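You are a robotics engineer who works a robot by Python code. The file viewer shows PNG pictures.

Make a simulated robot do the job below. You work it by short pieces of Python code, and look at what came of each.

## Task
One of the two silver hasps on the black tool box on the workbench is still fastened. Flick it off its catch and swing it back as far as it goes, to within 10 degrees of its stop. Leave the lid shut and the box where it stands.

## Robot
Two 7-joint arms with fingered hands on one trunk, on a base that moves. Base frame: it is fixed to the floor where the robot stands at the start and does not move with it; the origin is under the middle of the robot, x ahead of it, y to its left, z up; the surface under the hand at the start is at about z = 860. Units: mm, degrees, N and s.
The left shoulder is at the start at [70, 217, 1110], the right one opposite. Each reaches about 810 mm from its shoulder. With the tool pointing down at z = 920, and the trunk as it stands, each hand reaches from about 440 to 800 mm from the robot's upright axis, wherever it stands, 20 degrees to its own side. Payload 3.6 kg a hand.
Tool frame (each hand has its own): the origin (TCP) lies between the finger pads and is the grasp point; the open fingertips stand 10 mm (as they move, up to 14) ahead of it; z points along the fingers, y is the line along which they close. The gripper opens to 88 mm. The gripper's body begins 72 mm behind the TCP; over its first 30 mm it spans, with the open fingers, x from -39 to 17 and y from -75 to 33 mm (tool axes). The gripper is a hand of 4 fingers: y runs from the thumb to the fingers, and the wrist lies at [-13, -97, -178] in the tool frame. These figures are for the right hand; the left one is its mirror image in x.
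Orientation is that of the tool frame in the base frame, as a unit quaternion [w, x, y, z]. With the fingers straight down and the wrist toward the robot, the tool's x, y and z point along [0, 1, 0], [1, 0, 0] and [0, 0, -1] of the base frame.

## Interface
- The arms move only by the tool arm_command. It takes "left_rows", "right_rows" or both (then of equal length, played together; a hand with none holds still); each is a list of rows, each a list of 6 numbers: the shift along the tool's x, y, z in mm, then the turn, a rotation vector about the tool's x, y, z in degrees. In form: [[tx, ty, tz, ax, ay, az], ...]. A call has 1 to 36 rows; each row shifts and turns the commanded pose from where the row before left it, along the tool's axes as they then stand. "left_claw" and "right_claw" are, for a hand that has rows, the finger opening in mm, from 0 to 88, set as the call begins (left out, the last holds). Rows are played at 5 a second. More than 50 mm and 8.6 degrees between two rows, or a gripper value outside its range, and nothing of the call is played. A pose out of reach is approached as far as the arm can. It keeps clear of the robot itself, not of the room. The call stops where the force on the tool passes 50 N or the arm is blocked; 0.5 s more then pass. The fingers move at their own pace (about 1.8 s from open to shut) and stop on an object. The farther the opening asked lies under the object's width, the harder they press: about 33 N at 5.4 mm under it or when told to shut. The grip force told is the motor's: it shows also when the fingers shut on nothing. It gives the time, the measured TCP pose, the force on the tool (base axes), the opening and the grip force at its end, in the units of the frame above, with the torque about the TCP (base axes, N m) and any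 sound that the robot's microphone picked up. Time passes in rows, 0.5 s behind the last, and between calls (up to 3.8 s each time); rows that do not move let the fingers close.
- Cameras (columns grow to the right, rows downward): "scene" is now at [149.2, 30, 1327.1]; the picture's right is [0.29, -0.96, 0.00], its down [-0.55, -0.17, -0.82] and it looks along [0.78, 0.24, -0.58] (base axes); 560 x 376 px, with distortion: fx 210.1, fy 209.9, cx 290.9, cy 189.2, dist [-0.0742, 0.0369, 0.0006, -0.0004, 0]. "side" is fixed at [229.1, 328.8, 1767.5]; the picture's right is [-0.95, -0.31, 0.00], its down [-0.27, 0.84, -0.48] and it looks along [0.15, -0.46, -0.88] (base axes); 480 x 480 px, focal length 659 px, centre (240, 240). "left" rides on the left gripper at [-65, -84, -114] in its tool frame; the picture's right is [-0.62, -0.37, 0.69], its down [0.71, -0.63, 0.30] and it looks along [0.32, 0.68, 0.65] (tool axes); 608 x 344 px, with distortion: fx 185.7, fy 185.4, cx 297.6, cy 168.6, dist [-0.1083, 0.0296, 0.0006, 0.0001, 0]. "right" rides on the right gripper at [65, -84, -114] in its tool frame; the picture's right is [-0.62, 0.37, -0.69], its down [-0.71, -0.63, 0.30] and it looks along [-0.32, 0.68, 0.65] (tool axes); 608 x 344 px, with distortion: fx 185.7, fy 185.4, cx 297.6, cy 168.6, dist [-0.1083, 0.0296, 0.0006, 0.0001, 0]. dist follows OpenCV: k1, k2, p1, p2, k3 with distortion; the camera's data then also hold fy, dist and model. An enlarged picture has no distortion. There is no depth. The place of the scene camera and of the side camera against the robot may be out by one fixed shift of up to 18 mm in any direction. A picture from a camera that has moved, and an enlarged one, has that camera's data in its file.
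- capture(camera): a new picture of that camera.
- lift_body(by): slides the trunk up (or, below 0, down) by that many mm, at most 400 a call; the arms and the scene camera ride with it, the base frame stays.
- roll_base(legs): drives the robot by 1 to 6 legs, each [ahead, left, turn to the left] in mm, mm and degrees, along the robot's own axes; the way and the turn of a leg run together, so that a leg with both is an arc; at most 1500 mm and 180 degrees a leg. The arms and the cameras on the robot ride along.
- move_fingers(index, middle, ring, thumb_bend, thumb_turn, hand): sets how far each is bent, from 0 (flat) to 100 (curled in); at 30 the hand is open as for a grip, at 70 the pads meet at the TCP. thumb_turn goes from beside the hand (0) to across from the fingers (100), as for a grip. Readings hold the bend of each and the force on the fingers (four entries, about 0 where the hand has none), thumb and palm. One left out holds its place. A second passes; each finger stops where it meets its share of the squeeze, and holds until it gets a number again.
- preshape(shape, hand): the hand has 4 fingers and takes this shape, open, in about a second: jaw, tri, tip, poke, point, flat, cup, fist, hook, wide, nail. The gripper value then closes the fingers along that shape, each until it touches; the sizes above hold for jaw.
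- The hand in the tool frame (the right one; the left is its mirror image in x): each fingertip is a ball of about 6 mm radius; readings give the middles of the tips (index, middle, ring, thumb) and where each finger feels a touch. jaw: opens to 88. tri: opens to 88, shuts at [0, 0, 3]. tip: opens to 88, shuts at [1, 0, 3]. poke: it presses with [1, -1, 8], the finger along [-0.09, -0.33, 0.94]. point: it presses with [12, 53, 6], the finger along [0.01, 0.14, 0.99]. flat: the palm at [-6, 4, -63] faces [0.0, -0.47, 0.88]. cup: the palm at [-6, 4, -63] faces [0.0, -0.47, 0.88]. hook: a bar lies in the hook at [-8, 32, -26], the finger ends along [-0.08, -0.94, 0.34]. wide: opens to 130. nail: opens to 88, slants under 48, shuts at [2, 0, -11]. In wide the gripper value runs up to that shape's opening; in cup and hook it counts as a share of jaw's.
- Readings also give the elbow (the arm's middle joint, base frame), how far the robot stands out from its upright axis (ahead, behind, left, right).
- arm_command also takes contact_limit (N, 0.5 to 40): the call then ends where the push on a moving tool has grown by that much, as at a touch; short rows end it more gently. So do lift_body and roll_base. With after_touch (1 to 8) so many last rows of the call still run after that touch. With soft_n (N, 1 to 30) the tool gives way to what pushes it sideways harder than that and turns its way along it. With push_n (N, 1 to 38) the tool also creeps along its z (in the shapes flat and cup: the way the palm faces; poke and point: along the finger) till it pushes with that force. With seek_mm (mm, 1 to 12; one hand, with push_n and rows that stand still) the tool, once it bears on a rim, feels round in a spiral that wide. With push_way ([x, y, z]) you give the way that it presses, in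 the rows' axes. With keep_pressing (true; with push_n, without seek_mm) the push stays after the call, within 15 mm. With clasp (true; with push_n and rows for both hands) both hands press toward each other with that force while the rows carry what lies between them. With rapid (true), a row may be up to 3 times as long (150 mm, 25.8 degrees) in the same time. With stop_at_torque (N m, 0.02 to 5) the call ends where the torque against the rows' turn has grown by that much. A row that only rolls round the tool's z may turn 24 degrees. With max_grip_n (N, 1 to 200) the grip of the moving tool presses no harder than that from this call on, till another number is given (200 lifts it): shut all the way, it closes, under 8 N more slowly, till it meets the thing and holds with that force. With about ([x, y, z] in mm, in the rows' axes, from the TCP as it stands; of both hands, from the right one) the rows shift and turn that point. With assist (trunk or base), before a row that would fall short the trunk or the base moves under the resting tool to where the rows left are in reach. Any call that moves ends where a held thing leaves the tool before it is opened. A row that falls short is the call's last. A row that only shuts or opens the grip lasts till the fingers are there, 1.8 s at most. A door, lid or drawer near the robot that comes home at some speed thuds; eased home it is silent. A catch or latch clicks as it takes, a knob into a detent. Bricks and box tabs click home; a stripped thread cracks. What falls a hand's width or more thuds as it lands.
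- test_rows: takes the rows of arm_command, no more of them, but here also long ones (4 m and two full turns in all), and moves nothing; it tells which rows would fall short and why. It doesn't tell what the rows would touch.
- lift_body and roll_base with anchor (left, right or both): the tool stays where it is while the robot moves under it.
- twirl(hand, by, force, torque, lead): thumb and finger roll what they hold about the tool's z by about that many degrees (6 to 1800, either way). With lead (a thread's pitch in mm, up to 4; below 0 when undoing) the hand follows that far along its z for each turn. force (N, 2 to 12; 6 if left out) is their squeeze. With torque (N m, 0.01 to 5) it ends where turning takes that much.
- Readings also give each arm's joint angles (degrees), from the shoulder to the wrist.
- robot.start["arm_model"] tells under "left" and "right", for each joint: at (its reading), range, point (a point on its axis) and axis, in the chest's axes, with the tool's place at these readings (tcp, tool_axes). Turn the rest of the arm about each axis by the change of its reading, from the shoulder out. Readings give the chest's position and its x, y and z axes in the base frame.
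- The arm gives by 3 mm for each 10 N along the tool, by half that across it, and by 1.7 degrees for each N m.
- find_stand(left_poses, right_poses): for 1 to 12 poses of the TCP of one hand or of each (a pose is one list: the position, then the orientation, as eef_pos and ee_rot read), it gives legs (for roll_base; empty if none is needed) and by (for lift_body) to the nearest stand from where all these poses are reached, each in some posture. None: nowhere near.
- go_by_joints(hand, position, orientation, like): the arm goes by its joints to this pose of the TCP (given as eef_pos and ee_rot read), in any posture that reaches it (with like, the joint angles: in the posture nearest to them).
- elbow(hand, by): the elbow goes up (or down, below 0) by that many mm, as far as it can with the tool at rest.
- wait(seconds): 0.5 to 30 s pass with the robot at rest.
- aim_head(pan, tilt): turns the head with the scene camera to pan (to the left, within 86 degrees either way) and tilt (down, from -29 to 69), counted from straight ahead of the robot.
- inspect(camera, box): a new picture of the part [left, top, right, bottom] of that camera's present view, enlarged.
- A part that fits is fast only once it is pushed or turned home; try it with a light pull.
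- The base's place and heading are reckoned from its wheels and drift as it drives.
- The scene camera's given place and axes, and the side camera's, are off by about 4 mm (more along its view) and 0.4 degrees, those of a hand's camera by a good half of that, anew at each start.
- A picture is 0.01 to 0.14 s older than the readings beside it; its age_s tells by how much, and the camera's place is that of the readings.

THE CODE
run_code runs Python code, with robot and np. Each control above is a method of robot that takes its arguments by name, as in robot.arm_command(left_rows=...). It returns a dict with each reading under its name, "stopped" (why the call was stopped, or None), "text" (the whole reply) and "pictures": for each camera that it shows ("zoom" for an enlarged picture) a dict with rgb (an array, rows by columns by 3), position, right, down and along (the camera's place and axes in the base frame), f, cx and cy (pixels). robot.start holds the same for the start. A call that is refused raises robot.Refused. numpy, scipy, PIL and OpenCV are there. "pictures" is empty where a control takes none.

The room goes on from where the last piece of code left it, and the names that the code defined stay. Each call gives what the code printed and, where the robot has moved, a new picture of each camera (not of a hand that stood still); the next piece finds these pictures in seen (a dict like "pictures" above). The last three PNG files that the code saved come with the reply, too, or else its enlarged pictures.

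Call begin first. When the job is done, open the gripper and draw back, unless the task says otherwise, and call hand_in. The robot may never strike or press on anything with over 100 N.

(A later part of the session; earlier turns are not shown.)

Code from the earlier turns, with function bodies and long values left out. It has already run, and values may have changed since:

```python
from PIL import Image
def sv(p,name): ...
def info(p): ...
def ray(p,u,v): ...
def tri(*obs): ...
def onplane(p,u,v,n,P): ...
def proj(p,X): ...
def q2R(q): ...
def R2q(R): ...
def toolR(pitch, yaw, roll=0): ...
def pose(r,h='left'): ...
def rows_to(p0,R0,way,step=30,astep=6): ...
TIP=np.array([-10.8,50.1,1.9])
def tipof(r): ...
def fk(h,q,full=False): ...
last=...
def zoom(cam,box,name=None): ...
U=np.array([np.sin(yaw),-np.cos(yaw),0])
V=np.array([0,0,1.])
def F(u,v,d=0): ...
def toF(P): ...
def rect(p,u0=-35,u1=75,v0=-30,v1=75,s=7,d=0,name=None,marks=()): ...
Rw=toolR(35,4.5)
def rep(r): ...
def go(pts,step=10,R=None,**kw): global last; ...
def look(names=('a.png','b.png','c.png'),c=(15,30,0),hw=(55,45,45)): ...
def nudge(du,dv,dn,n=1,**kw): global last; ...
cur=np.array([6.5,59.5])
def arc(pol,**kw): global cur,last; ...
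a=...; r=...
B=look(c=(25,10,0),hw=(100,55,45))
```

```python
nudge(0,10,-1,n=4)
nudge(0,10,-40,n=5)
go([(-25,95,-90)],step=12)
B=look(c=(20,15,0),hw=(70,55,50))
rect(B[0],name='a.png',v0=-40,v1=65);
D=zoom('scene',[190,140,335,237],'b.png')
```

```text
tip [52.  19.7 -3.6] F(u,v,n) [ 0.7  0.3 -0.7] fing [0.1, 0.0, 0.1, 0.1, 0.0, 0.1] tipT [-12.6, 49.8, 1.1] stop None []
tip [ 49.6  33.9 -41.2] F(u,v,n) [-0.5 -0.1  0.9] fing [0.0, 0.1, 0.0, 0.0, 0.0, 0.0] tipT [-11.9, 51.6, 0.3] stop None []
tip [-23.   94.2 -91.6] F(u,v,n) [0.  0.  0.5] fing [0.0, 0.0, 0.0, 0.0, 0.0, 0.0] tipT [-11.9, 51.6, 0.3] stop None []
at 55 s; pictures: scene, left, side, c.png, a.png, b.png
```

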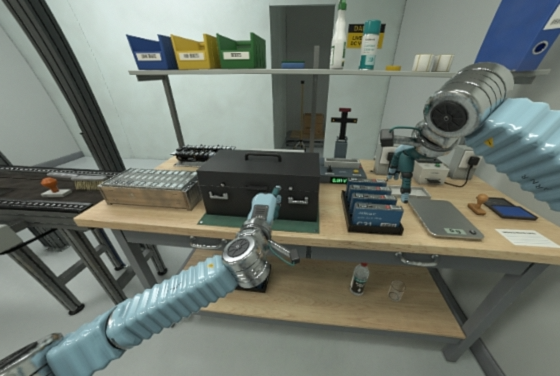

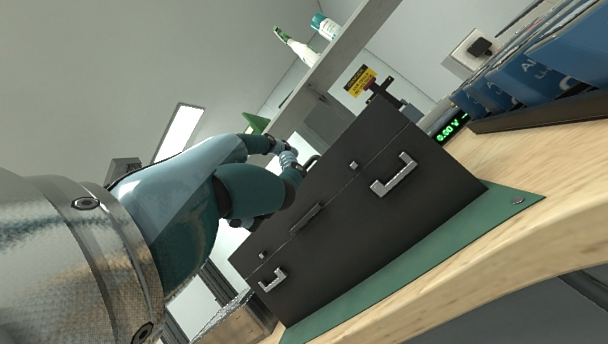

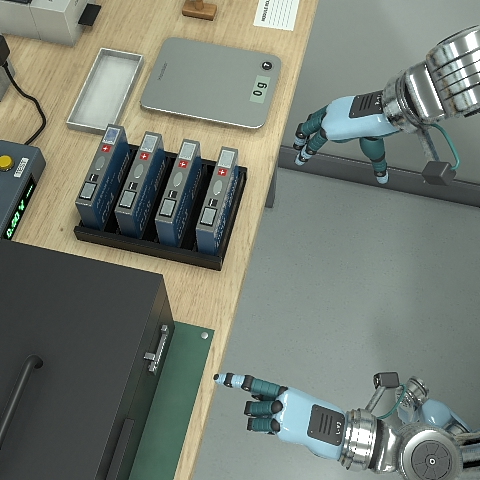

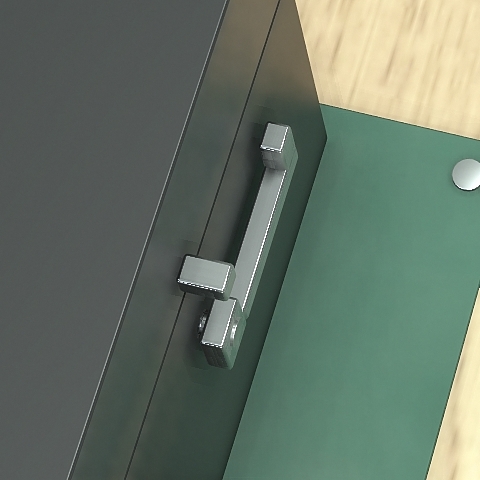

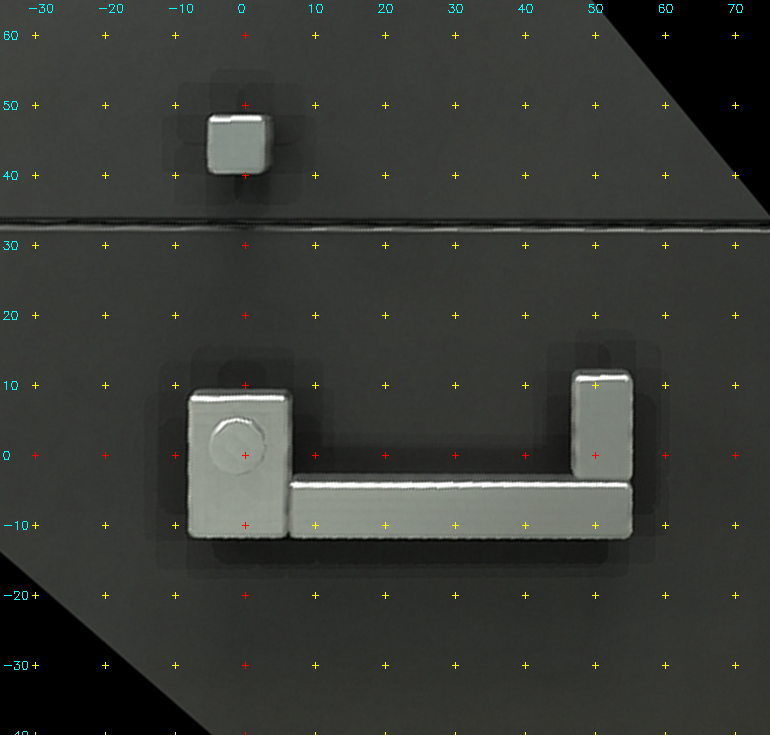

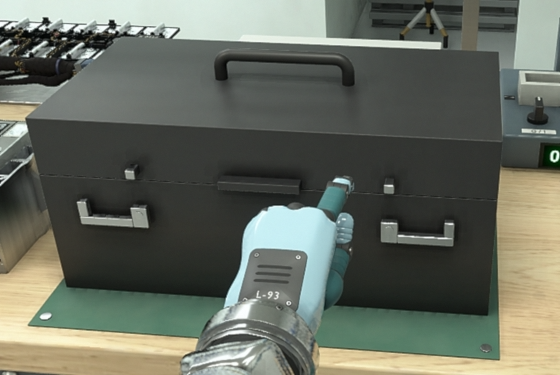

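```python
p0,R0=pose(last)
rows=rows_to(p0,R0,[(np.array([280,270,1130.])-Rw@TIP,Rw)],step=15)
t=robot.test_rows(left_rows=rows)['text'];print(t)
if 'every row' in t: last=robot.arm_command(left_rows=rows,contact_limit=8);print(last['stopped'])
last=robot.preshape(shape='jaw',hand='left')
last=robot.wait(seconds=3);print(last['left_width'],last['left_eef_pos'],last['left_contact_force'])
D=zoom('scene',[190,140,335,237],'a.png')
s1=robot.capture(camera='side')['pictures']['side']['rgb'].astype(int);s0=robot.start['pictures']['side']['rgb'].astype(int)
Image.fromarray(np.hstack([s1,np.clip(np.abs(s1-s0)*3,0,255)]).astype('uint8')).save('b.png')
```

```text
every row is in reach
left fingertips at the last pose, as now bent (base frame): [[279.0, 269.0, 1134.0], [205.0, 283.0, 1114.0], [199.0, 296.0, 1115.0], [245.0, 263.0, 1126.0]]
None
88.1 [249.2, 280.7, 1091.4] [0.1, 1.1, 1.0]
at 65 s; pictures: scene, left, side, a.png, b.png
```

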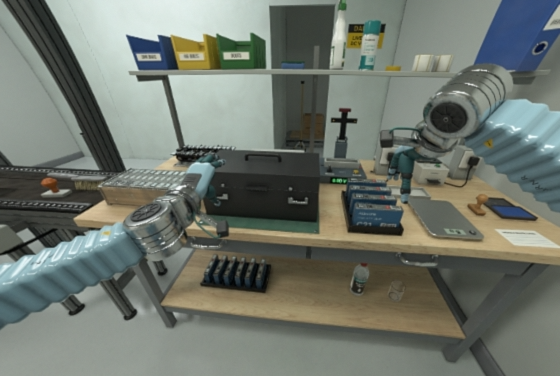

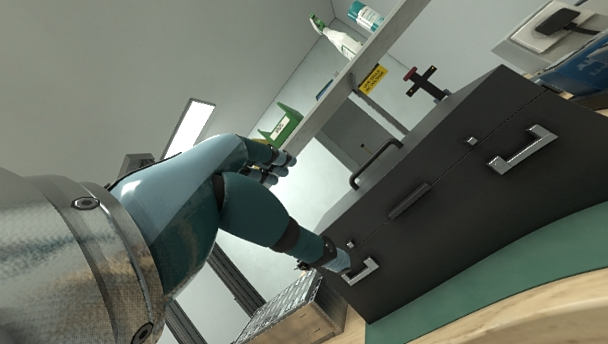

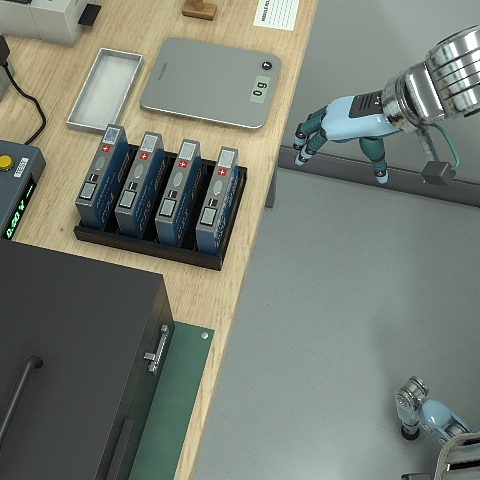

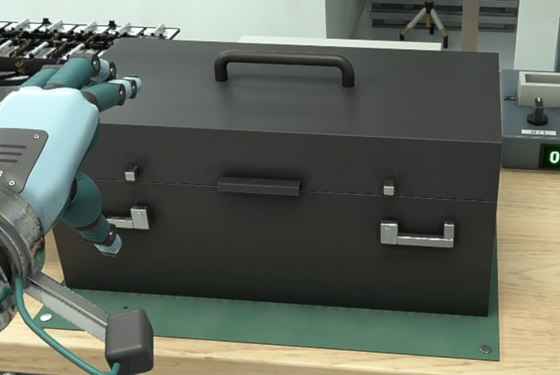

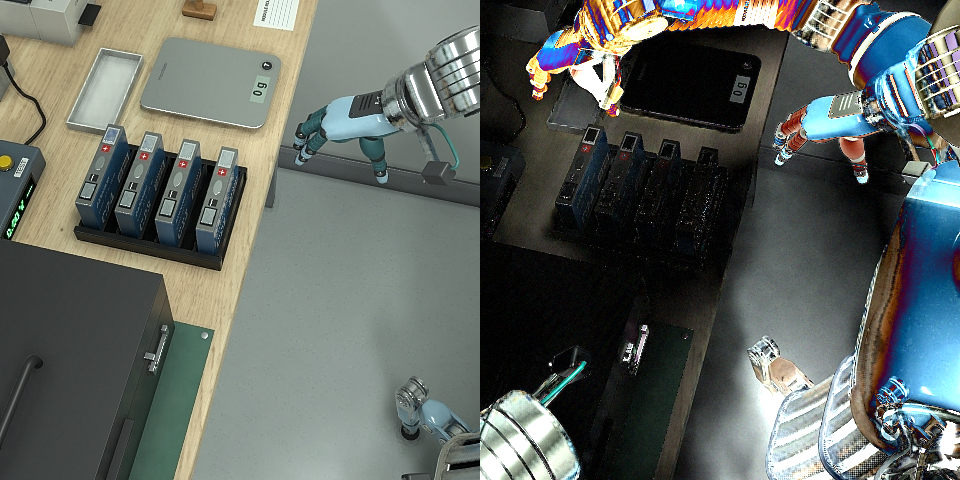

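Request:
hand_in()

```text
Handed in.
```

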